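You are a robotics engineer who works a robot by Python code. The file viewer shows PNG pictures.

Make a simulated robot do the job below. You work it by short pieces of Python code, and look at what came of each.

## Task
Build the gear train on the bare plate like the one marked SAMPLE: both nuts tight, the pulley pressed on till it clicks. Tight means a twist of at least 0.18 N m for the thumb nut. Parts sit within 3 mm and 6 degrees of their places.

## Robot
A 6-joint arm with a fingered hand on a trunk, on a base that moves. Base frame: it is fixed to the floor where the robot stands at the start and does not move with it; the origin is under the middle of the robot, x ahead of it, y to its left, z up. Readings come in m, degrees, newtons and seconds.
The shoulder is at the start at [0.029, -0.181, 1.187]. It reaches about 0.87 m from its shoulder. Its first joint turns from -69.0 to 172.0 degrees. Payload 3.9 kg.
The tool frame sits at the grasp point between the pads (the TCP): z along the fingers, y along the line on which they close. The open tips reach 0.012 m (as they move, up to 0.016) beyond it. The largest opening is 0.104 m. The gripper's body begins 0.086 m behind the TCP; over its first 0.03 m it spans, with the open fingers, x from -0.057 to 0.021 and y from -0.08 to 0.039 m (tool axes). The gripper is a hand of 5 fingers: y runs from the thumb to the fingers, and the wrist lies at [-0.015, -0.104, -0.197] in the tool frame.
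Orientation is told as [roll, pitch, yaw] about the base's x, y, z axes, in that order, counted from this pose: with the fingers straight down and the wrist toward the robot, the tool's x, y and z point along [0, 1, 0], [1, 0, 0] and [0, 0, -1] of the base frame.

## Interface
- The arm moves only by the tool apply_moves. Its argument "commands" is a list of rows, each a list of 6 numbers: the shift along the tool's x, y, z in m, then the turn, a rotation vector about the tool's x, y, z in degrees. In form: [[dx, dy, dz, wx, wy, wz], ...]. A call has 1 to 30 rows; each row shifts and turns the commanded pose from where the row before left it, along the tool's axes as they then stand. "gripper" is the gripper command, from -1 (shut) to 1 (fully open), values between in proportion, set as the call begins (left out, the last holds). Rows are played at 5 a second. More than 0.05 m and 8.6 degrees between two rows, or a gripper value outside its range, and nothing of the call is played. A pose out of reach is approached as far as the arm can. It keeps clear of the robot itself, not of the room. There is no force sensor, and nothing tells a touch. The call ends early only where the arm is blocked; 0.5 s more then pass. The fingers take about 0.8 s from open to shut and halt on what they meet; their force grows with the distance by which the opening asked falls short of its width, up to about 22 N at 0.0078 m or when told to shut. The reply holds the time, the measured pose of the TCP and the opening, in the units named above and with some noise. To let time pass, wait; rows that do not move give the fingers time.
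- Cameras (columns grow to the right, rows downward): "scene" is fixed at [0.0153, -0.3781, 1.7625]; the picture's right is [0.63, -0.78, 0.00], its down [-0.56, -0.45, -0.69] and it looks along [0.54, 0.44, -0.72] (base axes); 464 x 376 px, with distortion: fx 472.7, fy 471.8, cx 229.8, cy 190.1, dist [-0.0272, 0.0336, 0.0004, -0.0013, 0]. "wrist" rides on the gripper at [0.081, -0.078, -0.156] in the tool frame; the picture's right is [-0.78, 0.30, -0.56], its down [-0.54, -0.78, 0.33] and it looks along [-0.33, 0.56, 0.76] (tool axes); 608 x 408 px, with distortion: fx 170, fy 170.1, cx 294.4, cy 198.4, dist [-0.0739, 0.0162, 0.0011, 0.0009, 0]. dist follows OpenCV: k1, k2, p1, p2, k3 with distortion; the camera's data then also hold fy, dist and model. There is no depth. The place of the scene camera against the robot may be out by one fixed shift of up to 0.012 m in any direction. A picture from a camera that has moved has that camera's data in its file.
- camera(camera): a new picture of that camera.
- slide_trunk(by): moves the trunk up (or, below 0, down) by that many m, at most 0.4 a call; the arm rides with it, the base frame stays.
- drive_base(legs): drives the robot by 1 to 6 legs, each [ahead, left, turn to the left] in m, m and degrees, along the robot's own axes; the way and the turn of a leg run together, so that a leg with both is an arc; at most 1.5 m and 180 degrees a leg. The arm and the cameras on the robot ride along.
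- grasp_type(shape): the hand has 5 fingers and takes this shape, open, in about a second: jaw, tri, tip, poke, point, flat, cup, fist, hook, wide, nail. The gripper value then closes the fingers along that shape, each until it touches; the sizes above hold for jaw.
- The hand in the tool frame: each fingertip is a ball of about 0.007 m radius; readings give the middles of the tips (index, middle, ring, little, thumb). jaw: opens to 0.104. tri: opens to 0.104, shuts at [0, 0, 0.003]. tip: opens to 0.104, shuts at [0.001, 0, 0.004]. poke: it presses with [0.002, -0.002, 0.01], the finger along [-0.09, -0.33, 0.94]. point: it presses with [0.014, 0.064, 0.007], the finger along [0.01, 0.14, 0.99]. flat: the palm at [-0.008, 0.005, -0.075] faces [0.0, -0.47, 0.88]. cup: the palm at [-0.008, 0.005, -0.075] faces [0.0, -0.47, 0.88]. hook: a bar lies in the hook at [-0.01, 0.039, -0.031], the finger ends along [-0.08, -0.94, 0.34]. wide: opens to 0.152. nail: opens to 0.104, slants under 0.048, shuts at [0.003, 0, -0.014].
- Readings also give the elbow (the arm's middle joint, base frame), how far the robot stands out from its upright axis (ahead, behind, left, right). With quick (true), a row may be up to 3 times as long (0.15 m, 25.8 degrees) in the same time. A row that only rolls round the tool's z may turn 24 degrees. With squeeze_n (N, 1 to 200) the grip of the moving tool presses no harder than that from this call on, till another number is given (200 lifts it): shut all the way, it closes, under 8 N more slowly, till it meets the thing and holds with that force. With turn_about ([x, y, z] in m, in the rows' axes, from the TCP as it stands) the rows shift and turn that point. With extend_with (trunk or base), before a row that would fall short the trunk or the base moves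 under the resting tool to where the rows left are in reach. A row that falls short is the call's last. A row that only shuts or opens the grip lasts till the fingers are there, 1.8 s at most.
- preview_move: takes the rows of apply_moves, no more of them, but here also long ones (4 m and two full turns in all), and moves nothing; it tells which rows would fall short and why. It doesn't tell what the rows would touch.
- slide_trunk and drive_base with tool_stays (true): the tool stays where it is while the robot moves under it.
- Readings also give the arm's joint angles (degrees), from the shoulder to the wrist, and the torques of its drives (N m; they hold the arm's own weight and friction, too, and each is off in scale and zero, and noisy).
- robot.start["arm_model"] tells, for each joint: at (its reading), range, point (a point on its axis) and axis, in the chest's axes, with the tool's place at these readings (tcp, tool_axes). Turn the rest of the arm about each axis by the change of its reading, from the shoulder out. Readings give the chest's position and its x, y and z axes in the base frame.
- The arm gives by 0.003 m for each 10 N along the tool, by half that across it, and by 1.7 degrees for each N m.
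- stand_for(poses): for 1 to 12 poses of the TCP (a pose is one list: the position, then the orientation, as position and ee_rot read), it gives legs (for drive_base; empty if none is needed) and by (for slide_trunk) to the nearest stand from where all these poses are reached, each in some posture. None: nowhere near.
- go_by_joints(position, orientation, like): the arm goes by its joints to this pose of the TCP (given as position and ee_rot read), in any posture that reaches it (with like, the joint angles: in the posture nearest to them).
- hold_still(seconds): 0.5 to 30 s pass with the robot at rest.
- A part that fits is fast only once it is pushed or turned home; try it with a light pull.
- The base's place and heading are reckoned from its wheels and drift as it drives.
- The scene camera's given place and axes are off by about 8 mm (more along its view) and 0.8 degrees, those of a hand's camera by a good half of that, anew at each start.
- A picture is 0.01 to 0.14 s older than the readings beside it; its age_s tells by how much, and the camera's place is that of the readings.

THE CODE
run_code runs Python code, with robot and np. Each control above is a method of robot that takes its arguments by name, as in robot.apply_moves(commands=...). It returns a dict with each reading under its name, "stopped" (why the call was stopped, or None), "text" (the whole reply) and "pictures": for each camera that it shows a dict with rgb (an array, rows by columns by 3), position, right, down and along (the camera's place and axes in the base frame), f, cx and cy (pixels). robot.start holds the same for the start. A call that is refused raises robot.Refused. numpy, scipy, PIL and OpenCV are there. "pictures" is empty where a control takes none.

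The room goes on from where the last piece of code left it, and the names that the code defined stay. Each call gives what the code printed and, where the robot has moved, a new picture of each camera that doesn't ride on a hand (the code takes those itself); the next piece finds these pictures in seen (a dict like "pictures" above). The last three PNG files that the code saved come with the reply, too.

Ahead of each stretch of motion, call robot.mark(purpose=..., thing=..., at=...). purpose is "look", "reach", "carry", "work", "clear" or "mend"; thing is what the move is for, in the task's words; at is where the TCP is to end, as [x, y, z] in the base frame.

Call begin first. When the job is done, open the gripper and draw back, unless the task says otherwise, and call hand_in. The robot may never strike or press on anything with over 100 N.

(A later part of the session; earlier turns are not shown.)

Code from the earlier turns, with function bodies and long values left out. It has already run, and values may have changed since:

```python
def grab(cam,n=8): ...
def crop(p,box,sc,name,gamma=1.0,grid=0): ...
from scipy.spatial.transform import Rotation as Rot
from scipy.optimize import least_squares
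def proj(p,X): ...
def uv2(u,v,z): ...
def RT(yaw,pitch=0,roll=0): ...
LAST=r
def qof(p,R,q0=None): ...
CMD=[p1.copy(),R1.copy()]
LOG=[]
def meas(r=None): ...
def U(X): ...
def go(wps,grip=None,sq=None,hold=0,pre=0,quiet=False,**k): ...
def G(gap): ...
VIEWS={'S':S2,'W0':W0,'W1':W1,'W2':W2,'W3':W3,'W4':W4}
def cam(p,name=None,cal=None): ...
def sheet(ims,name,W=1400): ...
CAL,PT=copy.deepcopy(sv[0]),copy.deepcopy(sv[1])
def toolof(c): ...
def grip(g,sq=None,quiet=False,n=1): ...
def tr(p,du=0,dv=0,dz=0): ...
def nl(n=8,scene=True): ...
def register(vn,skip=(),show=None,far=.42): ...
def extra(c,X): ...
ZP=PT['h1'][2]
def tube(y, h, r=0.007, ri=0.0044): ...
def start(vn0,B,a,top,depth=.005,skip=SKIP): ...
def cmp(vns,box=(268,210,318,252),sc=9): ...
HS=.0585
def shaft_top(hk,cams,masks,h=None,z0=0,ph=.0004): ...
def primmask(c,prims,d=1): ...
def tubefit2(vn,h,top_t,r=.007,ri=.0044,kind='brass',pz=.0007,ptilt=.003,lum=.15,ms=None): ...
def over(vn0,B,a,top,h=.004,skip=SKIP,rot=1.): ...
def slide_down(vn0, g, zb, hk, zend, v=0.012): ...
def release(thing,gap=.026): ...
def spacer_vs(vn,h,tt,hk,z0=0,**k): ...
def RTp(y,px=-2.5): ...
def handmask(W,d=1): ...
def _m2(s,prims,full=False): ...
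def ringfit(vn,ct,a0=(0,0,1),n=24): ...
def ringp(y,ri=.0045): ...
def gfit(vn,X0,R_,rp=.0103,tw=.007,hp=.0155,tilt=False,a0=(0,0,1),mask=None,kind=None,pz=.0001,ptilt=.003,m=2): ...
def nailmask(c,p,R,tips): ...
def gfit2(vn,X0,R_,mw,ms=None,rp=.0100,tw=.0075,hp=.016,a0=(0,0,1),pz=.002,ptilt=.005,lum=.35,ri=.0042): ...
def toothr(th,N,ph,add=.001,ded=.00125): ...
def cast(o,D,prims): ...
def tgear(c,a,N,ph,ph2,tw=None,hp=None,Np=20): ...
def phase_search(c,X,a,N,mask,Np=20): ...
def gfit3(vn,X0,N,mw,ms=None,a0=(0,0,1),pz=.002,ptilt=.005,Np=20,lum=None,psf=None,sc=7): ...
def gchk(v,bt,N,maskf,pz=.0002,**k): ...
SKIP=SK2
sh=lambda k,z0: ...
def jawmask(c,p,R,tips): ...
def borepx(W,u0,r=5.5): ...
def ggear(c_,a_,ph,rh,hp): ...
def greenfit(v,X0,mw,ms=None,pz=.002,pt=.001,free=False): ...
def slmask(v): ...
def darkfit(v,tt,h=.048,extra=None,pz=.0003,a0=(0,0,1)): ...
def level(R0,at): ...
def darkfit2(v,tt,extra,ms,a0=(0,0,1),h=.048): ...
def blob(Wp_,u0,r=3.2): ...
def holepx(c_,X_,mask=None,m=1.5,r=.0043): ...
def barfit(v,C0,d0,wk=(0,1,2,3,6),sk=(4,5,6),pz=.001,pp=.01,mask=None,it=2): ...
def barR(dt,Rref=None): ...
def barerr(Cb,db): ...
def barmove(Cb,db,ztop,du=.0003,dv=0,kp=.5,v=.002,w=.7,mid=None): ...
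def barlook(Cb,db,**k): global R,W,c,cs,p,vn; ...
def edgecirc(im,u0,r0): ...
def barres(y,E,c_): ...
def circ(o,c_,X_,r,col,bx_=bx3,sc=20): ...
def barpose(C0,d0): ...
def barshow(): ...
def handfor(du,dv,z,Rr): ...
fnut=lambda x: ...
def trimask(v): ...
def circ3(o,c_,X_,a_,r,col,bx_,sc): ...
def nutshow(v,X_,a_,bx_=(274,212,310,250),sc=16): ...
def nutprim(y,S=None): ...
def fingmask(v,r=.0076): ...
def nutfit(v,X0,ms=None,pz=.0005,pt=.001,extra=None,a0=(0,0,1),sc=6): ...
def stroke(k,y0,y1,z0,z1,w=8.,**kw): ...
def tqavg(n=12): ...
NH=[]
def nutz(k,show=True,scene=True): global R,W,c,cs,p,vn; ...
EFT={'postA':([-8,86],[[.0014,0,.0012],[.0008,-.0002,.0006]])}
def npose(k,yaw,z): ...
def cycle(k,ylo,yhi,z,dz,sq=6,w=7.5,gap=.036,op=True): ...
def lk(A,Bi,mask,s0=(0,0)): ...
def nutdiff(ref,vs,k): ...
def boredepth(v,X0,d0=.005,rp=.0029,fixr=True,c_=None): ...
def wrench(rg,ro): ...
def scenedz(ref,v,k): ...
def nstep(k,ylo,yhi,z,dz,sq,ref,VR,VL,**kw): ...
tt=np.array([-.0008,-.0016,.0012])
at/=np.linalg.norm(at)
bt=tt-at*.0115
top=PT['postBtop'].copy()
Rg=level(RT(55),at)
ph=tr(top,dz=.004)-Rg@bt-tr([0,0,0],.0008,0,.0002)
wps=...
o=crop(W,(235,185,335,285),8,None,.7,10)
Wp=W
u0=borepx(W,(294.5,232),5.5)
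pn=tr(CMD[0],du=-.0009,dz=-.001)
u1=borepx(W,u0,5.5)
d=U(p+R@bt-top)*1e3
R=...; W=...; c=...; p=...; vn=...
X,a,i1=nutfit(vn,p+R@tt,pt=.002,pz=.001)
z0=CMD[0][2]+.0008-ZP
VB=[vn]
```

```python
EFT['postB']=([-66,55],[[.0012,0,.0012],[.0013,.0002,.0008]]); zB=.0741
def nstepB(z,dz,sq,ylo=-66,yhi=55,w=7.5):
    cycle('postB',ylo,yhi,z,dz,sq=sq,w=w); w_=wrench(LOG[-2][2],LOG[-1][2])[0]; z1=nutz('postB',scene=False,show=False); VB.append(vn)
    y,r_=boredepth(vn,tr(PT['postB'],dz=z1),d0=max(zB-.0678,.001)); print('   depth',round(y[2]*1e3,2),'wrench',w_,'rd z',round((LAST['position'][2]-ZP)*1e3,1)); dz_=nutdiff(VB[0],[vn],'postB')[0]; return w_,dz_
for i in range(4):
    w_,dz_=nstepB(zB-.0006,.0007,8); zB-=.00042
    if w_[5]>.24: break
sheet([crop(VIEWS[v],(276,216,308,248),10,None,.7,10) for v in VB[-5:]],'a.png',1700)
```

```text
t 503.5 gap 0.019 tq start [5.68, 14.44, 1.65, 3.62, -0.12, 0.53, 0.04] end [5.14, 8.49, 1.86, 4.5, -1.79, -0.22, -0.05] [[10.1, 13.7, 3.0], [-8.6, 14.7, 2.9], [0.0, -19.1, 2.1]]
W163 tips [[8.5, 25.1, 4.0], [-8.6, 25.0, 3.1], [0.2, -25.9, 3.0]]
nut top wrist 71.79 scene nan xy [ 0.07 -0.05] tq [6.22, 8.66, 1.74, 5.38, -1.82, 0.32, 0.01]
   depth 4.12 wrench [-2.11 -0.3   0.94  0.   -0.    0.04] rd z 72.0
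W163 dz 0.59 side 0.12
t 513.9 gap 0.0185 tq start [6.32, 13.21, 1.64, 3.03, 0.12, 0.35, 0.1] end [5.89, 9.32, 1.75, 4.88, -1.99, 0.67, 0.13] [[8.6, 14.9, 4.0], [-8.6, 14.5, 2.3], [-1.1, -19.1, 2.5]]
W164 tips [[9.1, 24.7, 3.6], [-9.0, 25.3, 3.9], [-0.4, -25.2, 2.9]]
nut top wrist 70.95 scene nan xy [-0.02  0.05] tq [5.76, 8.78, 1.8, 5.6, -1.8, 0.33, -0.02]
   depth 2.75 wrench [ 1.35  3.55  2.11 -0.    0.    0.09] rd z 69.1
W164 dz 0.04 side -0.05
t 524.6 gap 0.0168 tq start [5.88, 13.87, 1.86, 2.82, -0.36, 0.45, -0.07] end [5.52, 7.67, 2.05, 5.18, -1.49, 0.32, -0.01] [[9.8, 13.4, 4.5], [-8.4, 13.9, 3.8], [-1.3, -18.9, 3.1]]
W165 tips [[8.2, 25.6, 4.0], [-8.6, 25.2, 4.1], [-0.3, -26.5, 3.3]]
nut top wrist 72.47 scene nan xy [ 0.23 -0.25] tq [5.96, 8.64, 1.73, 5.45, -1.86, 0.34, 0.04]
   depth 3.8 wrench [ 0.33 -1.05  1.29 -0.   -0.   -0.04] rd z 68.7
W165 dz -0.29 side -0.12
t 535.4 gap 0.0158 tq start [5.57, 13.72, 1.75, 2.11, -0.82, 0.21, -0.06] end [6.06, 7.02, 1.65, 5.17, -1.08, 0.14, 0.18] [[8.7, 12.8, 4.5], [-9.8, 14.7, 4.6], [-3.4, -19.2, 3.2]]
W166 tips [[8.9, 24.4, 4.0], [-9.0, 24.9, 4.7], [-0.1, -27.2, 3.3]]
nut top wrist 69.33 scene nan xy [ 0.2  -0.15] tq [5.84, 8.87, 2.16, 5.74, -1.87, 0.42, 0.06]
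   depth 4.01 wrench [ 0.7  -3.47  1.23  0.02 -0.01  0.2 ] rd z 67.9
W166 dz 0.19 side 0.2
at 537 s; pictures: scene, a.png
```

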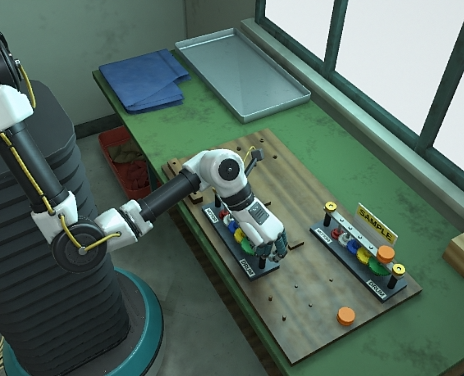

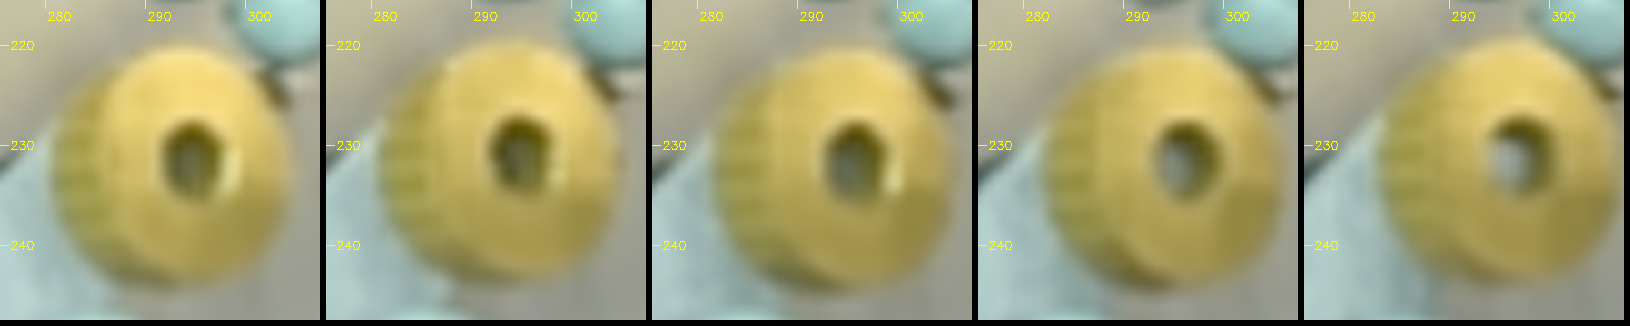

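```python
for pc,Rc_,r in LOG[-19:]:
    pm,Rm=meas(r); print(r['time_s'],'cmd z',round((pc[2]-ZP)*1e3,1),'err',(U(pm-pc)*1e3).round(1),U(Rot.from_matrix(Rm@Rc_.T).as_rotvec(degrees=True)).round(1),'gap',r['finger_gap'],r['stopped'],r['chest position'],r['joint angles'])
print(LAST['text'][:1500])
for v in VB: print(v,(U(toolof(cam(VIEWS[v],v))[0]-VIEWS[v]['cmd'][0])*1e3).round(1))
```

```text
488.5 cmd z 73.9 err [1.2 0.2 1.6] [ 0.1  0.  -0.3] gap 0.0161 None [0.3101, 0.5431, 1.339] [1.9, 60.6, 0.0, 84.3, 95.5, -69.6, -62.3]
492.9 cmd z 72.9 err [ 1.8 -0.   1.7] [ 0.2 -0.1 -0.4] gap 0.0183 None [0.3097, 0.5445, 1.3394] [1.1, 30.3, 0.0, 102.3, -4.8, -91.0, 72.3]
494.3 cmd z 72.9 err [1.5 0.2 1. ] [ 0.2 -0.  -0. ] gap 0.0363 None [0.3096, 0.5443, 1.3394] [0.9, 30.3, 0.0, 102.2, -4.9, -90.7, 72.1]
497.9 cmd z 72.7 err [1.9 0.7 0.2] [0.1 0.  0.2] gap 0.0363 None [0.3098, 0.5422, 1.3389] [1.1, 60.2, 0.0, 86.6, 91.6, -69.0, -60.7]
499.5 cmd z 72.7 err [1.9 0.3 0.3] [0.  0.2 0.1] gap 0.019 None [0.3096, 0.5423, 1.3389] [1.1, 60.2, 0.0, 86.6, 91.5, -69.0, -60.5]
503.5 cmd z 71.6 err [ 2.2  0.6 -0. ] [ 0.2 -0.5 -0.1] gap 0.019 None [0.3109, 0.5441, 1.34] [0.7, 30.3, 0.0, 102.2, -4.9, -90.4, 72.5]
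504.8 cmd z 71.6 err [1.  0.9 0.4] [ 0.3 -0.3 -0.1] gap 0.0374 None [0.3104, 0.5439, 1.34] [0.6, 30.3, 0.0, 102.1, -4.9, -90.5, 72.5]
508.4 cmd z 72.3 err [ 2.6 -1.7 -0.9] [ 0.4 -0.1  0. ] gap 0.0374 None [0.3112, 0.544, 1.3397] [1.2, 60.1, 0.0, 86.1, 92.0, -68.8, -61.0]
509.8 cmd z 72.3 err [ 2.7 -1.9 -0.8] [ 0.2 -0.  -0.3] gap 0.0199 None [0.311, 0.5442, 1.3397] [1.2, 60.0, 0.0, 86.1, 91.7, -68.8, -60.8]
513.9 cmd z 71.2 err [ 1.4 -0.8  1.2] [-0.  -0.4 -0.3] gap 0.0185 None [0.3103, 0.5442, 1.3381] [0.7, 30.1, 0.0, 101.9, -5.2, -90.2, 72.5]
515.2 cmd z 71.2 err [ 1.7 -0.1 -2.1] [ 0.1 -0.1 -0.1] gap 0.0363 None [0.3103, 0.5438, 1.3392] [0.7, 30.2, 0.0, 101.7, -5.1, -90.0, 72.3]
519.1 cmd z 71.9 err [ 1.7  0.8 -0.6] [-0.   0.1 -0.2] gap 0.0363 None [0.311, 0.5432, 1.3392] [1.4, 59.6, 0.0, 86.2, 91.0, -69.0, -60.5]
520.4 cmd z 71.9 err [ 2.   1.1 -0.5] [-0.1  0.2 -0.2] gap 0.0174 None [0.3113, 0.5435, 1.3392] [1.4, 59.6, 0.0, 86.3, 90.9, -69.0, -60.4]
524.6 cmd z 70.8 err [ 0.9  0.1 -1.8] [ 0.   0.  -0.3] gap 0.0168 None [0.3093, 0.545, 1.3391] [1.0, 29.9, 0.0, 101.4, -5.3, -90.1, 72.2]
526.1 cmd z 70.8 err [ 1.   0.  -2.1] [ 0.  -0.1 -0.1] gap 0.0354 None [0.3096, 0.5448, 1.3391] [0.9, 30.0, 0.0, 101.5, -5.3, -90.0, 72.2]
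530.0 cmd z 71.4 err [ 1.   0.1 -4. ] [ 0.2 -0.1 -0.3] gap 0.0362 None [0.3112, 0.5435, 1.339] [1.3, 59.5, 0.0, 85.8, 91.2, -68.8, -61.1]
531.3 cmd z 71.4 err [ 1.4  0.2 -3.5] [ 0.2 -0.2 -0.3] gap 0.0177 None [0.3114, 0.5438, 1.339] [1.3, 59.5, 0.0, 85.8, 91.3, -68.8, -61.1]
535.4 cmd z 70.3 err [ 2.8  0.3 -2.7] [-0.  -0.2  0. ] gap 0.0158 None [0.3112, 0.5448, 1.3401] [0.7, 29.9, 0.0, 101.5, -5.4, -89.7, 72.2]
537.0 cmd z 70.3 err [ 2.1  1.  -2.5] [ 0.1 -0.2 -0.3] gap 0.0366 None [0.3112, 0.5451, 1.3401] [0.8, 29.8, 0.0, 101.4, -5.4, -89.7, 72.3]
time_s: 537.0
position: [0.5645, -0.0392, 0.9201]
ee_rot: [0.2, 0.0, -88.5]
finger_gap: 0.0366
shape: tri
fingertips: [[0.0089, 0.0244, 0.004], [-0.009, 0.0249, 0.0047], [-0.0247, -0.0055, -0.0593], [-0.0354, -0.0076, -0.0632], [-0.0001, -0.0272, 0.0033]]
joint angles: [0.8, 29.8, 0.0, 101.4, -5.4, -89.7, 72.3]
joint torques: [5.84, 8.87, 2.16, 5.74, -1.87, 0.42, 0.06]
elbow: [0.2745, 0.1985, 1.0522]
joints allow a turn about the tool's z of: [50.0, -170.0]
trunk travel left (down, up): [-0.443, 0.014]
robot x, y, heading: [0.3402, 0.5397, -18.7]
stands out: [0.432, 0.313, 0.291, 0.541]
chest position: [0.3112, 0.5451, 1.3401]
chest axes: [[0.9483, -0.3173, -0.0011], [0.3173, 0.9483, 0.0032], [0.0, -0.0034, 1.0]]
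W162 [ 2.  -0.4 -0.2]
W163 [ 1.2  0.6 -0.2]
W164 [ 1.9  0.1 -1.9]
W165 [ 2.8 -0.6 -1.3]
W166 [ 3.2  1.7 -3.1]
at 537 s; pictures: none, as the robot has not moved
```

```python
CMD[0]=tr(CMD[0],du=.0012,dv=.0007,dz=-.0035); NC=np.array([-.0003,-.0006,0])
def resync(e,k=.7,nom=(.0012,0,.0006)):
    d=(U(e)-np.array(nom))*k; CMD[0]=tr(CMD[0],*d); return (d*1e3).round(1)
def windB(z,ylo=-66,yhi=55):
    zc=CMD[0][2]-npose('postB',ylo,0)[0][2]; stroke('postB',ylo,yhi,zc,z,w=8.,quiet=True)
    z1=nutz('postB',scene=False,show=False); y,r_=boredepth(vn,tr(PT['postB'],dz=z1),d0=max(z1-.0676,.001)); VB2.append(vn)
    print('   depth',round(y[2]*1e3,2),'hand z',round((p[2]-ZP)*1e3,1),'resync',resync(p-CMD[0])); nutdiff(VB2[0],[vn],'postB'); return z1,y[2]
VB2=[]; NH.append(('postB',.0722,0))
windB(.0715)
sheet([crop(W,(255,195,325,265),8,None,.7,10)],'a.png',1700)
```

```text
W167 tips [[8.9, 24.4, 4.0], [-9.0, 24.9, 4.7], [0.9, -25.6, 2.4]]
W167 n 4 rms 0.04 [] true tool [0.5358 0.1778 0.9219] vs cam [ 0.3  0.  -0.4] vs reading [-1.1 -0.1 -0.2] vs cmd [ 1.4  0.6 -1. ]
nut top wrist 72.18 scene nan xy [-0.02 -0.14] tq [6.41, 14.48, 1.92, 3.11, -0.03, 0.34, -0.02]
   depth 4.69 hand z 69.7 resync [ 0.2  0.4 -1.1]
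W167 dz 0.0 side -0.0
at 541 s; pictures: scene, a.png
```

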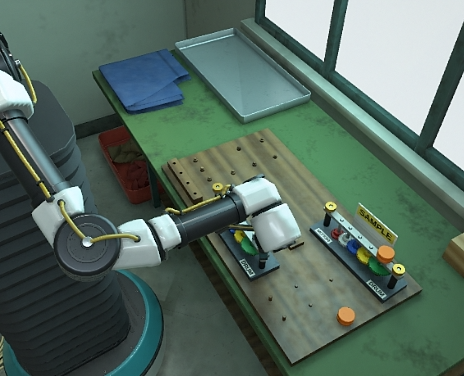

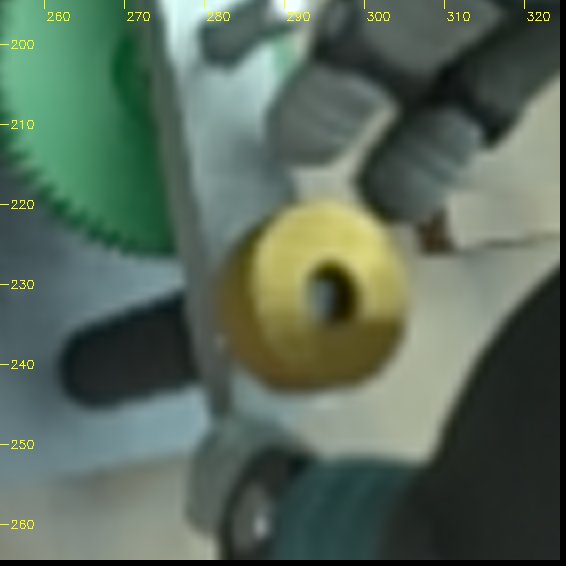

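```python
def turnB(sq,dz=.0003,ylo=-66,yhi=55,w=7.5):
    zc=CMD[0][2]-npose('postB',yhi,0)[0][2]; grip(-1,sq,quiet=True); stroke('postB',yhi,ylo,zc,zc-dz,w=w,quiet=True); rg=LAST; grip(G(.036),quiet=True); w_=wrench(rg,LAST)[0]
    print('t',LAST['time_s'],'from z',round(zc*1e3,1),'rd z',[round((r['position'][2]-ZP)*1e3,1) for r in(rg,LAST)],'wrench',w_,'tips x',[round(t[0]*1e3,1) for t in np.array(rg['fingertips'])[[0,1,4]]]); return w_
for i in range(4):
    w_=turnB(12,dz=0.)
    if w_[5]>.26: break
    z1,dp=windB(.0712 if i<2 else .0706)
sheet([crop(VIEWS[v],(276,216,308,248),10,None,.7,10) for v in VB2[-5:]],'a.png',1700)
```

```text
t 548.0 from z 70.4 rd z [np.float64(70.6), np.float64(69.9)] wrench [-4.81  2.29 -2.15 -0.01 -0.01  0.09] tips x [np.float64(10.2), np.float64(-8.7), np.float64(0.6)]
W168 tips [[9.5, 24.5, 4.6], [-8.8, 26.1, 4.5], [-0.2, -26.1, 3.1]]
W168 n 4 rms 0.02 [] true tool [0.5357 0.1765 0.9236] vs cam [0.  0.9 0.1] vs reading [-0.3 -0.1  0.2] vs cmd [ 1.3 -0.8  1. ]
nut top wrist 71.77 scene nan xy [-0.04 -0.14] tq [6.63, 13.56, 2.16, 3.2, -0.28, 0.41, 0.09]
   depth 3.37 hand z 71.4 resync [ 0.1 -0.5  0.2]
W168 dz -0.27 side 0.31
t 559.0 from z 71.4 rd z [np.float64(70.8), np.float64(71.7)] wrench [-2.67  3.52 -2.26 -0.01 -0.01  0.15] tips x [np.float64(10.0), np.float64(-8.9), np.float64(0.0)]
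W169 tips [[8.2, 24.9, 3.7], [-8.1, 24.8, 4.8], [0.3, -26.3, 3.2]]
W169 n 4 rms 0.03 [] true tool [0.5348 0.1772 0.9233] vs cam [0.5 0.2 0.4] vs reading [-0.8  0.1  0. ] vs cmd [0.4 0.  0.7]
nut top wrist 71.15 scene nan xy [-0.02 -0.09] tq [6.17, 14.15, 1.99, 2.87, -0.04, 0.35, -0.03]
   depth 3.38 hand z 71.1 resync [-0.5  0.   0.1]
W169 dz -0.67 side 0.28
t 570.2 from z 71.3 rd z [np.float64(71.6), np.float64(70.8)] wrench [-5.8   5.87 -4.36 -0.05 -0.01  0.  ] tips x [np.float64(8.3), np.float64(-8.5), np.float64(-0.7)]
W170 tips [[9.2, 24.8, 3.7], [-8.7, 24.7, 3.7], [0.1, -25.3, 2.9]]
W170 n 4 rms 0.03 [] true tool [0.5347 0.1769 0.9225] vs cam [-0.5  0.7 -0.7] vs reading [-1.2  0.8  0.2] vs cmd [ 0.3 -0.3  0.5]
nut top wrist 71.14 scene nan xy [-0.03 -0.12] tq [6.1, 13.98, 1.59, 3.25, -0.25, 0.47, 0.06]
   depth 2.7 hand z 70.3 resync [-0.6 -0.2 -0.1]
W170 dz -1.19 side 0.3
t 581.2 from z 70.5 rd z [np.float64(70.8), np.float64(72.0)] wrench [-2.99  5.73 -4.07 -0.03 -0.    0.13] tips x [np.float64(8.7), np.float64(-8.1), np.float64(1.4)]
W171 tips [[9.5, 25.2, 4.2], [-7.8, 24.8, 4.6], [-0.3, -26.9, 2.9]]
W171 n 4 rms 0.07 [] true tool [0.5348 0.1768 0.924 ] vs cam [-0.9 -0.4  0.2] vs reading [ 0.   0.5 -0.4] vs cmd [ 0.4 -0.5  2. ]
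nut top wrist 70.93 scene nan xy [-0.01 -0.06] tq [6.3, 13.56, 1.83, 3.5, -0.11, 0.41, 0.06]
   depth 2.5 hand z 71.8 resync [-0.5 -0.3  1. ]
W171 dz -1.67 side 0.27
at 585 s; pictures: scene, a.png
```

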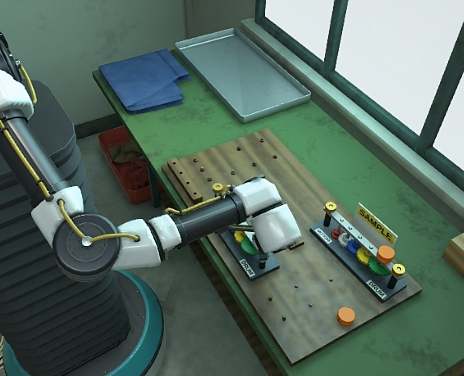

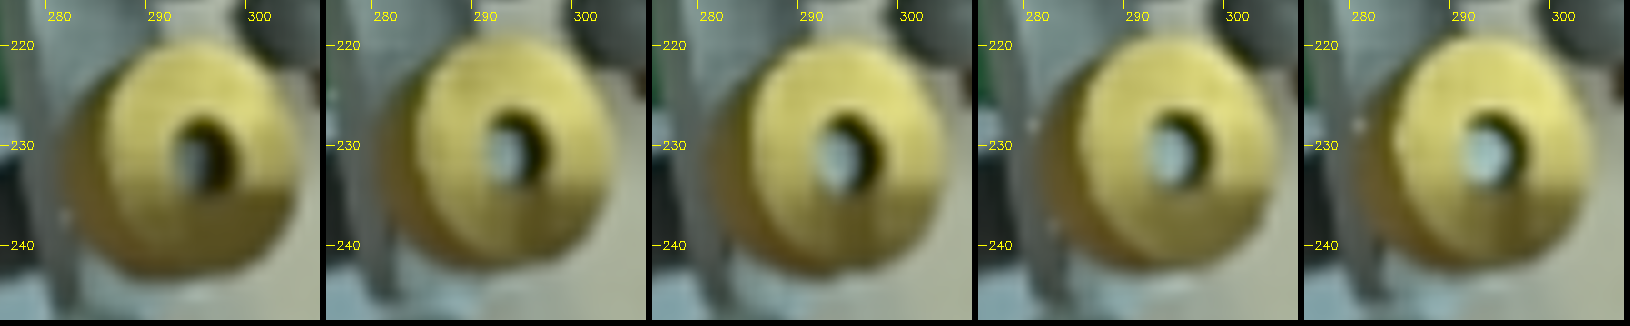

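```python
go([(tr(CMD[0],dz=-.002),CMD[1],.002)],quiet=True)
for i in range(3):
    w_=turnB(22,dz=.0003,w=6.5)
    if w_[5]>.26: break
    z1,dp=windB(.0693)
sheet([crop(VIEWS[v],(276,216,308,248),10,None,.7,10) for v in VB2[-5:]],'a.png',1700)
```

```text
t 593.3 from z 69.6 rd z [np.float64(69.8), np.float64(69.2)] wrench [-4.2   5.6  -3.43 -0.04 -0.    0.08] tips x [np.float64(9.1), np.float64(-8.0), np.float64(-0.3)]
W172 tips [[9.2, 25.3, 3.5], [-8.0, 24.9, 2.5], [-0.7, -25.9, 3.2]]
W172 n 4 rms 0.03 [] true tool [0.5348 0.1767 0.9214] vs cam [0.8 0.8 0.2] vs reading [-0.   1.4 -0.5] vs cmd [ 0.5 -0.6  0.7]
nut top wrist 69.93 scene nan xy [-0.04 -0.14] tq [6.54, 13.94, 1.77, 3.13, -0.04, 0.35, -0.03]
   depth 2.35 hand z 69.2 resync [-0.5 -0.4  0.1]
W172 dz -1.82 side 0.35
t 604.2 from z 69.4 rd z [np.float64(69.7), np.float64(69.7)] wrench [-4.02  7.44 -3.23 -0.03  0.01  0.12] tips x [np.float64(8.8), np.float64(-7.5), np.float64(-0.8)]
W173 tips [[8.0, 25.1, 3.2], [-8.0, 25.3, 3.7], [-0.4, -26.0, 3.2]]
W173 n 4 rms 0.03 [] true tool [0.5351 0.1773 0.9218] vs cam [-0.2  1.3  0.2] vs reading [-0.4  1.4 -0.9] vs cmd [0.8 0.1 1.1]
nut top wrist 69.8 scene nan xy [-0.01 -0.06] tq [6.41, 13.45, 1.87, 3.07, -0.24, 0.32, 0.11]
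   depth 2.03 hand z 69.6 resync [-0.3  0.   0.3]
W173 dz -2.01 side 0.29
t 615.6 from z 69.6 rd z [np.float64(69.1), np.float64(69.8)] wrench [-4.56  3.56 -3.04 -0.01 -0.01  0.05] tips x [np.float64(9.4), np.float64(-9.0), np.float64(-0.2)]
W174 tips [[8.0, 25.0, 4.2], [-7.6, 24.8, 4.3], [-0.1, -26.7, 3.5]]
W174 n 4 rms 0.03 [] true tool [0.5356 0.1774 0.9218] vs cam [0.2 0.7 0.2] vs reading [-0.7  1.2 -0.3] vs cmd [1.2 0.2 1.1]
nut top wrist 69.49 scene nan xy [-0.03 -0.11] tq [5.54, 13.63, 1.68, 3.21, -0.15, 0.39, 0.02]
   depth 1.29 hand z 69.6 resync [0.  0.1 0.3]
W174 dz -2.64 side 0.2
at 619 s; pictures: scene, a.png
```

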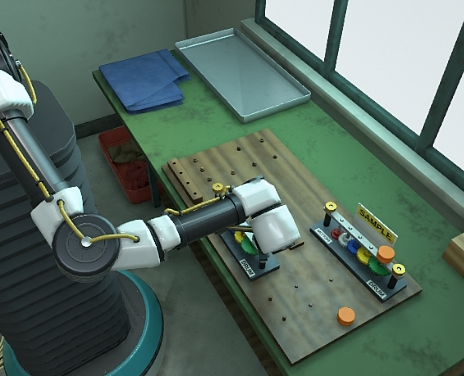

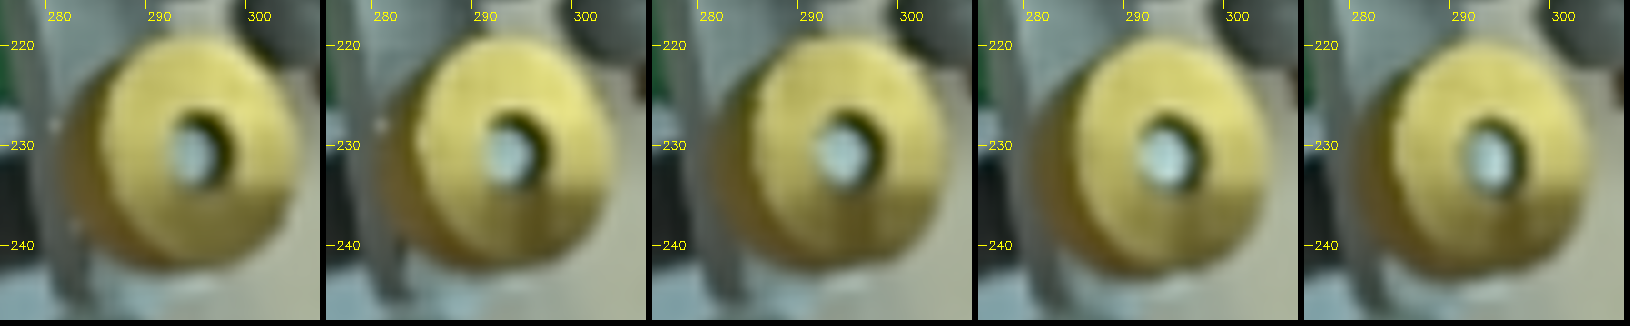

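```python
for i in range(2):
    w_=turnB(22,dz=.0006,w=6.5)
    if w_[5]>.26: break
    if i==0: z1,dp=windB(.0688)
vn,W=nl(); c=cam(W,vn)
sheet([crop(W,(215,175,345,305),6,None,.7,10),crop(W['S'],(225,205,305,285),8,None,.7,10)],'a.png',1900)
```

```text
t 627.2 from z 69.6 rd z [np.float64(68.5), np.float64(68.5)] wrench [ 5.16  1.74  1.18 -0.01  0.01  0.16] tips x [np.float64(6.4), np.float64(-10.5), np.float64(1.1)]
W175 tips [[9.1, 23.5, 4.0], [-7.5, 24.6, 4.4], [-0.2, -26.1, 3.2]]
W175 n 2 rms 0.18 [] true tool [0.5335 0.1764 0.9213] vs cam [-1.2  1.4  0.1] vs reading [-1.2  1.8  0.2] vs cmd [-0.9 -0.8  1. ]
nut top wrist 75.63 scene nan xy [-0.04 -0.27] tq [4.77, 13.58, 1.76, 3.54, 0.04, 0.02, -0.07]
   depth 1.41 hand z 69.0 resync [-1.5 -0.5  0.3]
W175 dz -3.3 side 1.0
t 638.5 from z 69.1 rd z [np.float64(67.8), np.float64(67.5)] wrench [-2.76 -2.19 -1.4   0.   -0.01  0.11] tips x [np.float64(8.7), np.float64(-9.5), np.float64(0.7)]
W176 tips [[8.9, 24.1, 4.0], [-9.2, 24.5, 4.3], [-0.6, -34.5, 3.3]]
at 639 s; pictures: scene, a.png
```

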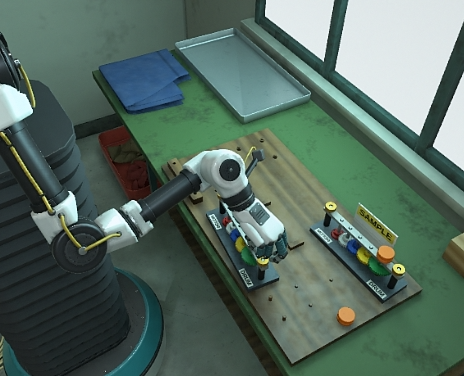

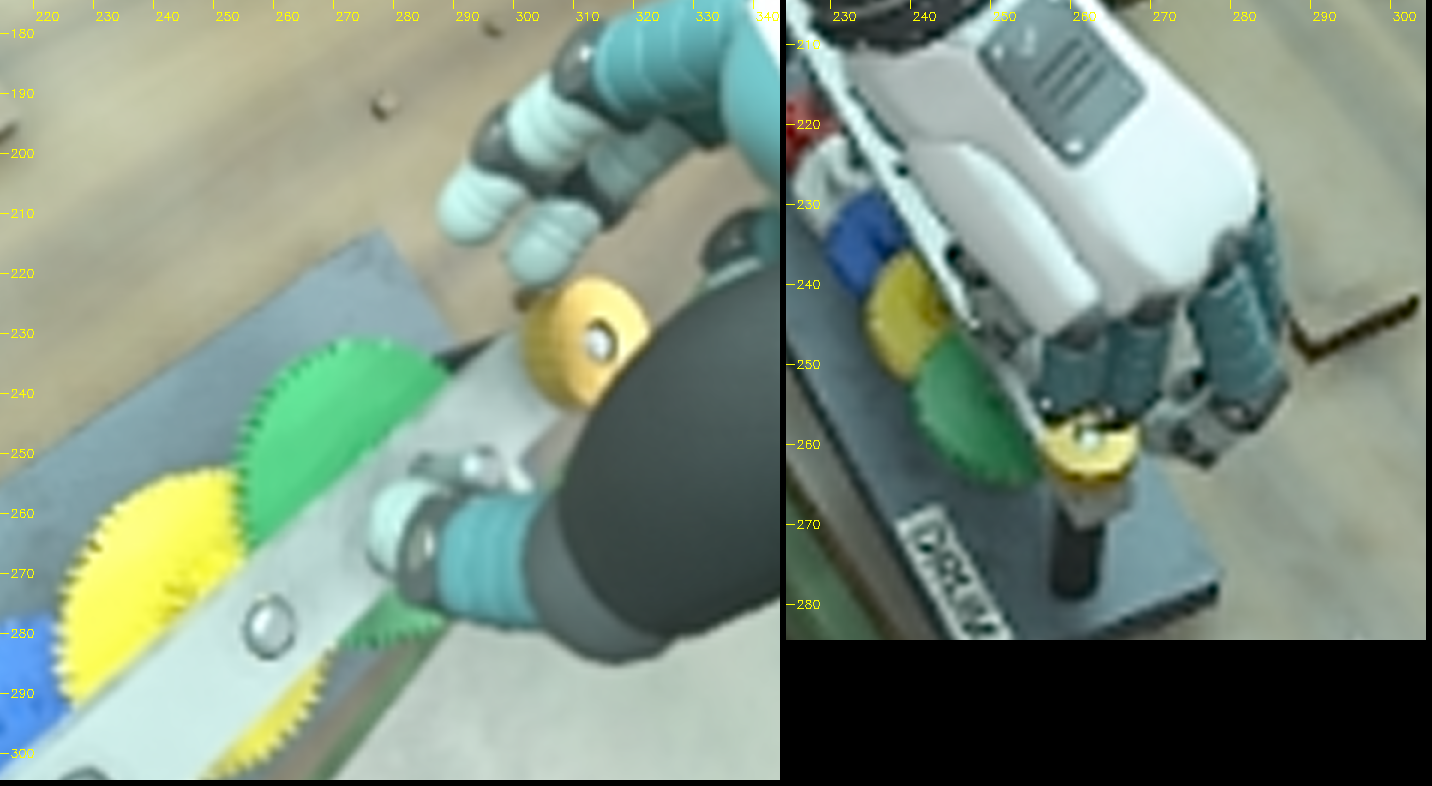

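```python
W['S']=grab('scene',8); cs=cam(W['S']); p,R=toolof(c)
for pc,Rc_,r in LOG[-9:]:
    pm,Rm=meas(r); print(r['time_s'],'err',(U(pm-pc)*1e3).round(1),'gap',r['finger_gap'],r['stopped'],r['joint torques'],(np.array(r['fingertips'])[[0,1,4]]*1e3).round(1).tolist())
sheet([crop(W['S'],(185,165,315,305),7,None,.7,10),crop(VIEWS['W175'],(215,175,345,305),6,None,.7,10)],'a.png',1800)
sheet([crop(W,(0,60,480,408),3,None,.8,40)],'b.png',1800)
```

```text
615.6 err [-0.1 -2.4  1.7] gap 0.0367 None [5.84, 8.19, 1.8, 5.54, -1.86, 0.3, -0.01] [[8.0, 25.0, 4.2], [-7.6, 24.8, 4.3], [-0.1, -26.7, 3.5]]
619.4 err [ 1.9 -1.   1.4] gap 0.0367 None [5.54, 13.63, 1.68, 3.21, -0.15, 0.39, 0.02] [[8.0, 25.0, 4.2], [-7.6, 24.8, 4.3], [-0.1, -26.7, 3.5]]
621.0 err [ 1.5 -1.5  0.7] gap 0.0176 None [6.16, 14.01, 1.96, 3.27, -0.39, 0.43, 0.0] [[10.0, 14.6, 4.2], [-7.7, 16.1, 2.8], [-0.2, -17.0, 2.4]]
625.8 err [-1.8 -3.7  0.7] gap 0.0126 None [7.52, 7.72, 1.49, 5.95, -1.6, 1.41, 0.35] [[6.4, 17.7, 5.3], [-10.5, 4.1, -0.9], [1.1, -13.6, 2.1]]
627.2 err [-0.3 -2.8  0.7] gap 0.0358 None [6.05, 8.31, 1.92, 5.18, -1.77, 0.33, 0.01] [[8.8, 25.3, 3.7], [-7.5, 24.6, 4.4], [-0.2, -26.1, 3.2]]
631.1 err [ 0.3 -2.6  0.9] gap 0.0345 None [4.77, 13.58, 1.76, 3.54, 0.04, 0.02, -0.07] [[9.1, 23.5, 4.0], [-7.5, 24.6, 4.4], [-0.2, -26.1, 3.2]]
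632.8 err [ 0.  -1.4 -1.4] gap 0.0192 None [6.61, 14.46, 2.07, 3.89, -0.05, 1.21, 0.0] [[9.4, 15.0, 3.2], [-8.9, 23.1, 2.6], [1.9, -9.7, 1.9]]
637.4 err [ 4.4 -2.5  0.5] gap 0.0001 None [4.11, 7.41, 1.67, 3.51, -1.09, -1.06, -0.22] [[8.7, 9.7, 5.2], [-9.5, 8.7, 3.1], [0.7, -1.6, 2.9]]
638.5 err [ 1.6 -2.9  0.2] gap 0.043 None [4.39, 7.88, 1.99, 4.02, -1.0, -0.31, -0.18] [[8.9, 24.1, 4.0], [-9.2, 24.5, 4.3], [-0.6, -34.5, 3.3]]
at 639 s; pictures: a.png, b.png
```

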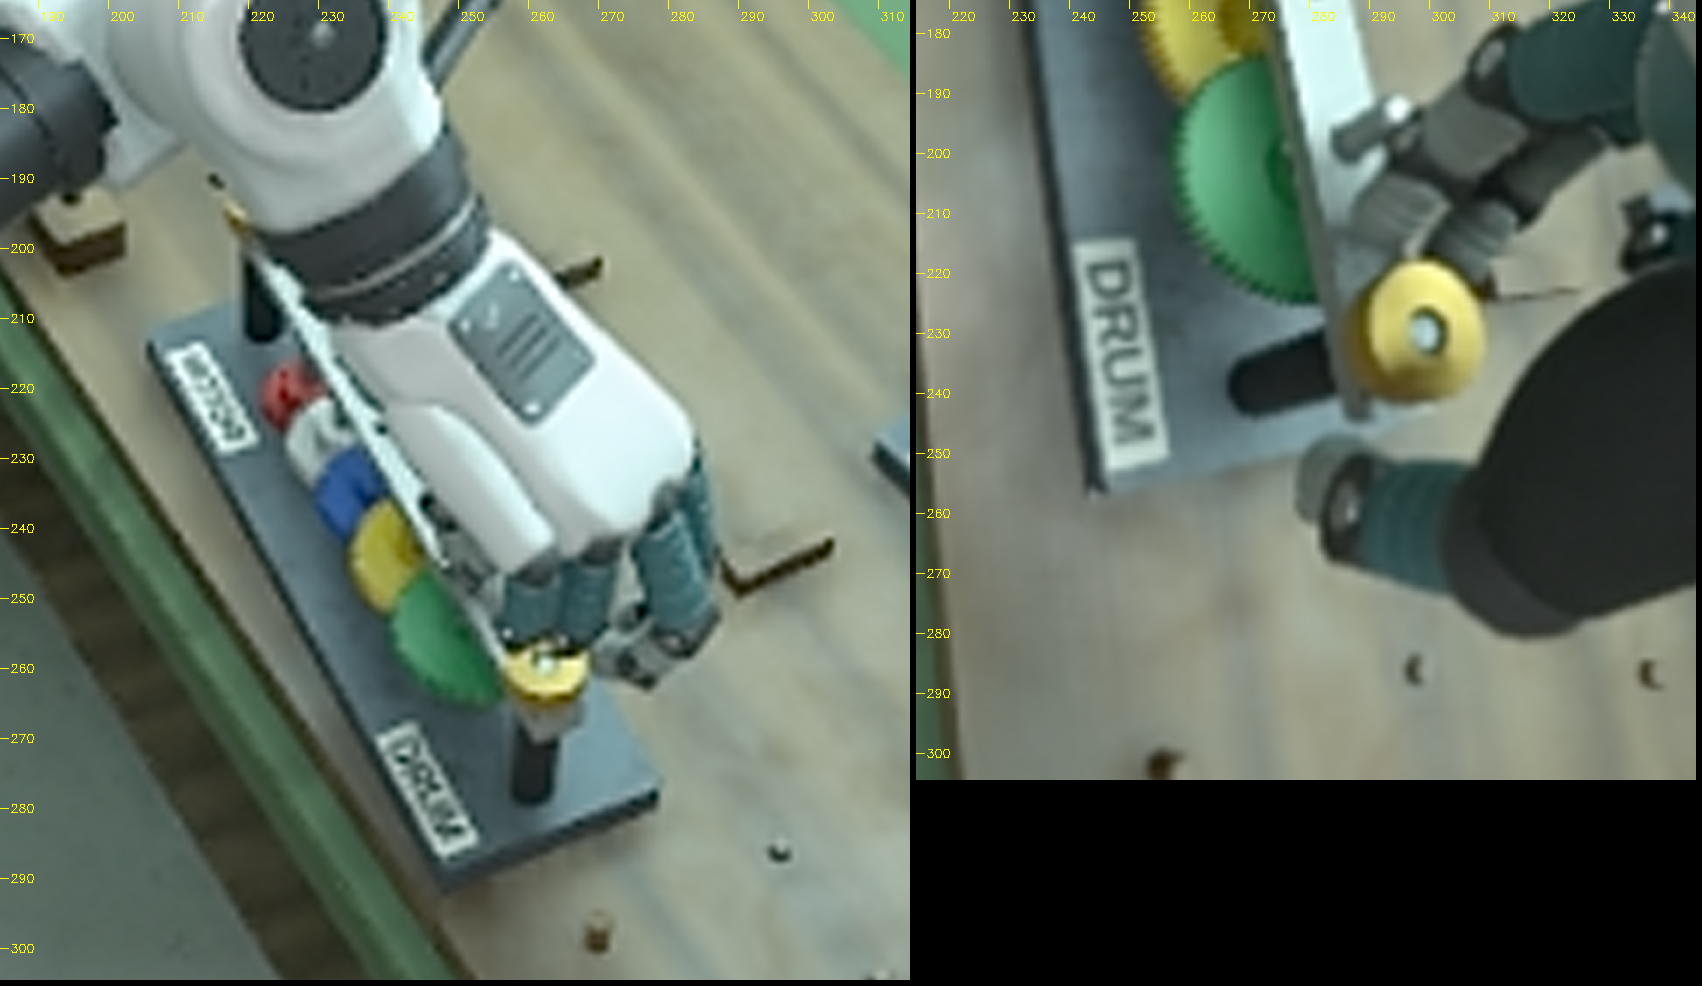

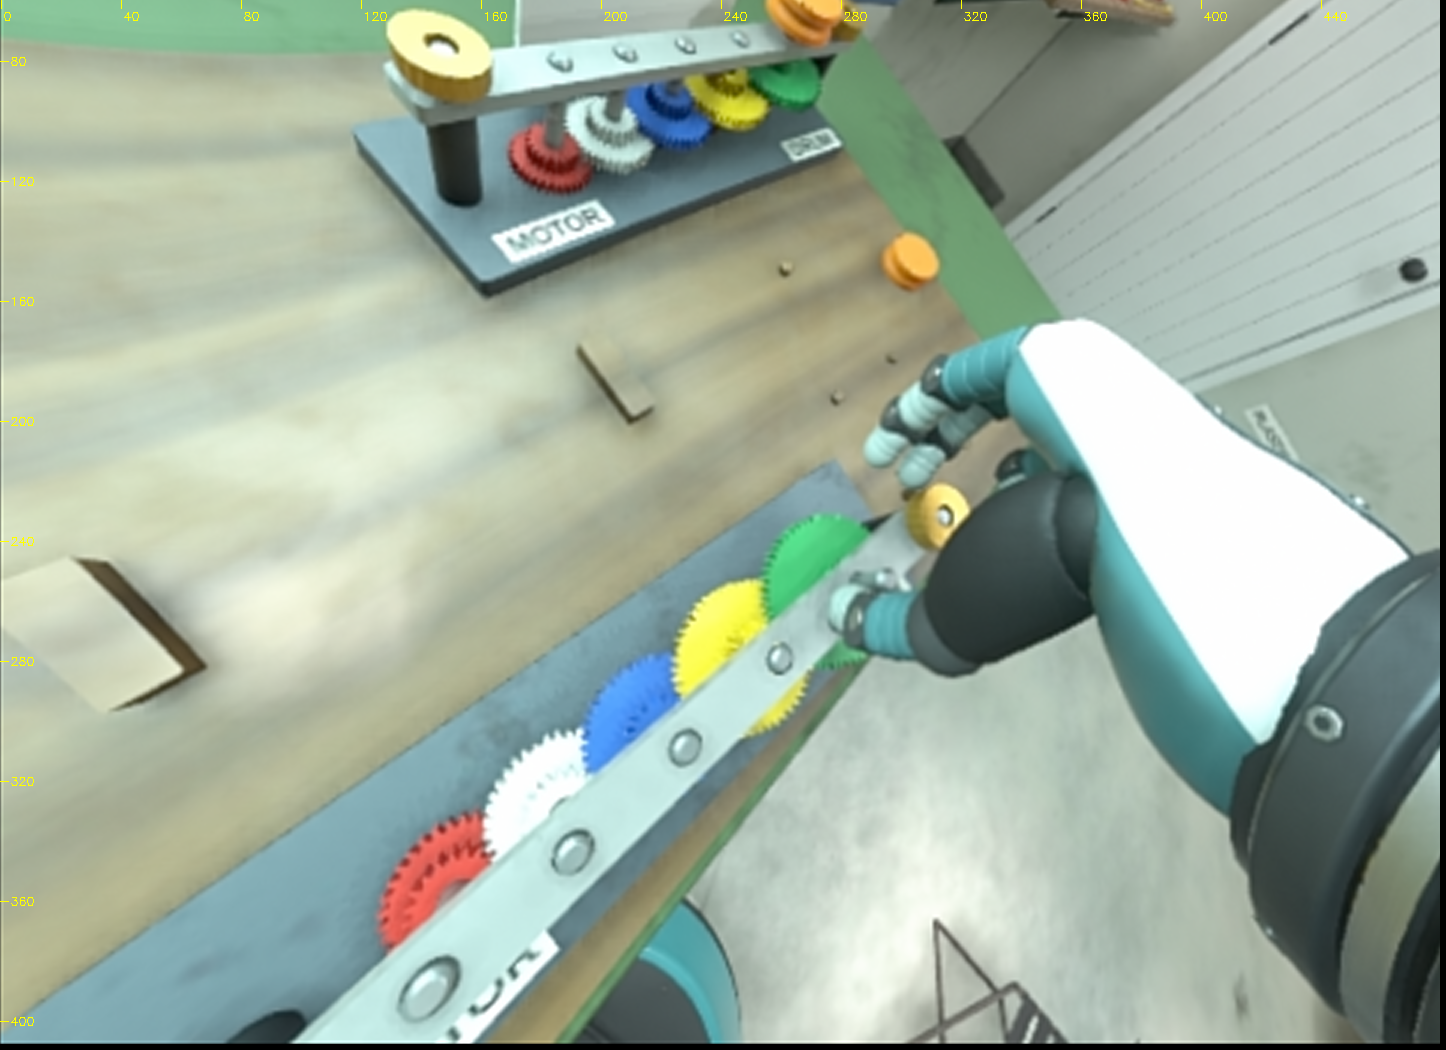

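```python
PT0={k:v.copy() for k,v in PT.items()}; PK=['h1','h2','h3','h4','drumtop','postBtop','postAtop','M1','M2','D1','D2','drum','postB','postA']; PC0=(PT0['postA']+PT0['postB'])/2
def setplate(y):
    Rz=Rot.from_rotvec([0,0,y[2]]).as_matrix()
    for k in PK: PT[k]=PC0+Rz@(PT0[k]-PC0)+tr([0,0,0],y[0],y[1])
    PLY[:]=y
PLY=np.zeros(3)
obsw=[('drumtop',0,(294.3,252.2)),('postBtop',.001,(314.3,231.5)),('h4',HS,(259.3,279.2)),('h3',HS,(228.3,308.7)),('h2',HS,(190.8,343.3)),('h1',HS,(143,388.7))]
obss=[('postBtop',.001,(262.7,259.4)),('postA',0,(222,211.6)),('postB',0,(260.4,277.3))]
def resp(y):
    setplate(y); return np.r_[np.concatenate([proj(c,tr(PT[k],dz=z))[0]-u for k,z,u in obsw]),np.concatenate([proj(cs,tr(PT[k],dz=z))[0]-u for k,z,u in obss])]
o=least_squares(resp,[0,-.02,0],x_scale=[1e-3,1e-3,1e-2]); print(o.x[:2]*1e3,np.degrees(o.x[2]),resp(o.x).round(1))
for k in ['drumtop','postBtop','postAtop']: print(k,U(PT[k]),(U(PT[k]-PT0[k])*1e3).round(1),'in tool',(R.T@(PT[k]-p)*1e3).round(1))
print('hand z',(p[2]-ZP)*1e3)
sheet([crop(W,(265,215,330,285),14,None,.8,5)],'a.png',1800)
```

```text
[ -6.6219 -24.8815] -4.7786744294863555 [ 0.9  0.1  0.2 -0.2  1.2 -0.3  0.3 -0.2 -0.1  0.2 -0.4  0.4  0.5 -0.5  1.  -0.6  0.9 -0.8]
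drumtop [0.5239 0.1931 0.9266] [-12.2 -24.6   0. ] in tool [ -5.2 -23.4  -6.1]
postBtop [0.52   0.1523 0.9198] [-15.6 -24.4   0. ] in tool [-25.2  12.4   0.5]
postAtop [0.5395 0.3667 0.9198] [  2.3 -25.3   0. ] in tool [  78.5 -176.2    1.7]
hand z 68.2412890071199
at 639 s; pictures: a.png
```

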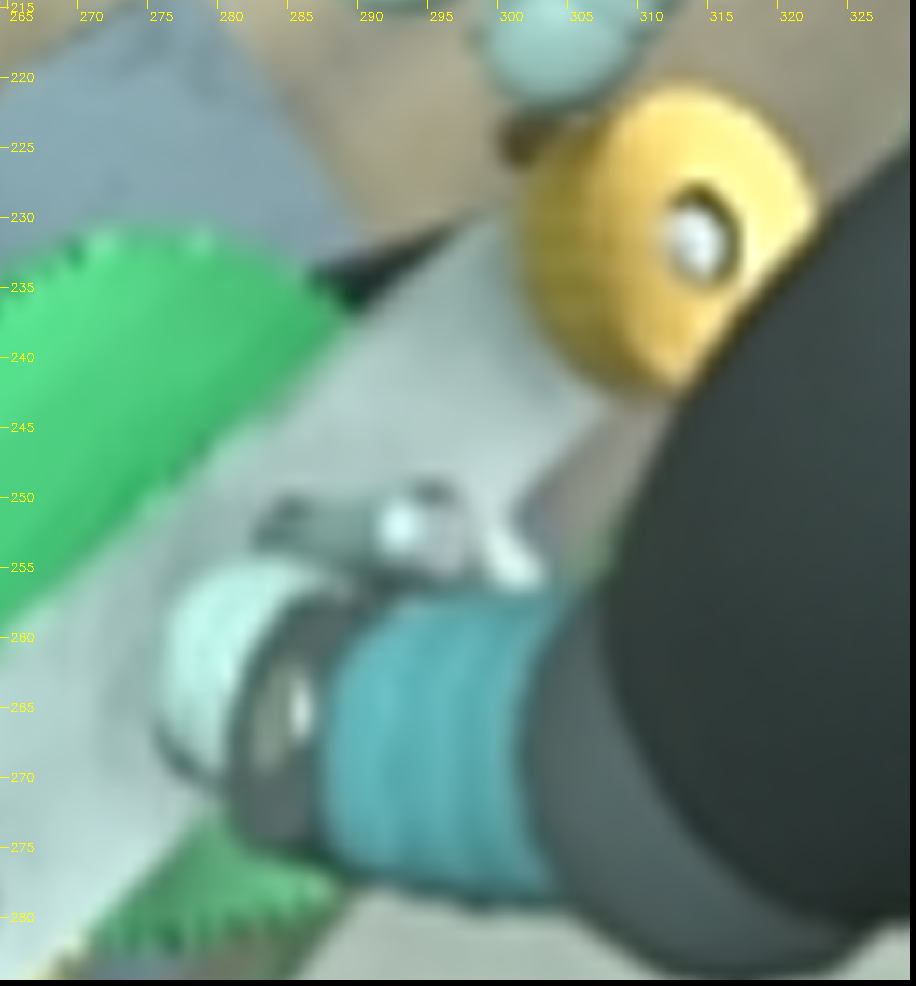

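```python
robot.mark(purpose='mend',thing='thumb nut',at=np.r_[PT['postB'][:2],ZP+.069].tolist())
grip(G(.064),quiet=True); print(LAST['joint torques'],np.array(LAST['fingertips'])[[0,1,4]]*1e3)
pm,Rm=meas(LAST); print('err',(U(pm-CMD[0])*1e3).round(1))
go([(tr(CMD[0],dz=.008),CMD[1],.005),(tr(CMD[0],dz=.026),CMD[1],.012)])
vn,W=nl(); c=cam(W,vn); cs=cam(W['S']); p,R=toolof(c)
for y_ in (-40,0,20,35): print(y_,qof(np.r_[PT['postB'][:2],.945],RT(y_)),qof(np.r_[PT['postB'][:2],.921],RT(y_)))
sheet([crop(W,(200,175,345,325),5,None,.7,10),crop(W['S'],(185,165,315,305),6,None,.7,10)],'a.png',1900)
```

```text
[4.6, 8.01, 2.04, 5.02, -1.06, 0.14, -0.06] [[  9.2  39.1   3.6]
 [ -9.2  38.9   3.7]
 [ -1.1 -43.3   1.7]]
err [ 0.7 -3.9 -0.5]
t 641.4 uvz [0.537  0.1737 0.9427] rpy [-0.1, -0.1, -88.3] err mm [ 2.1 -2.7 -2.8] deg [-0.13  0.05 -0.1 ] gap 0.0657 q [1.2, 32.4, 0.0, 104.6, -2.9, -93.5, 72.2] 
W177 tips [[9.2, 39.1, 3.6], [-9.2, 38.9, 3.7], [-0.6, -40.1, 3.3]]
-40 (array([-19.,  57.,   0., 111.,  18., -67.,  71.]), 33.0, 0.0001) (array([-16.,  51.,   0., 107.,  15., -67.,  66.]), 37.0, 0.0)
0 (array([-45.,  90.,   0., 104.,  36., -17.,  57.]), 21.0, 0.0303) (array([-34.,  75.,   0., 104.,  42., -28.,  38.]), 32.0, 0.0)
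20 (array([-33.,  86.,   0., 102.,  84., -21.,  -7.]), 33.0, 0.0169) (array([-50., 101.,   0., 100.,  98.,  -2.,  -9.]), 16.0, 0.0005)
35 (array([-23.,  82.,   0.,  95., 105., -37., -42.]), 43.0, 0.0001) (array([-63., 104.,   0.,  85.,  25.,  23.,  52.]), 3.0, 0.0)
at 641 s; pictures: scene, a.png
```

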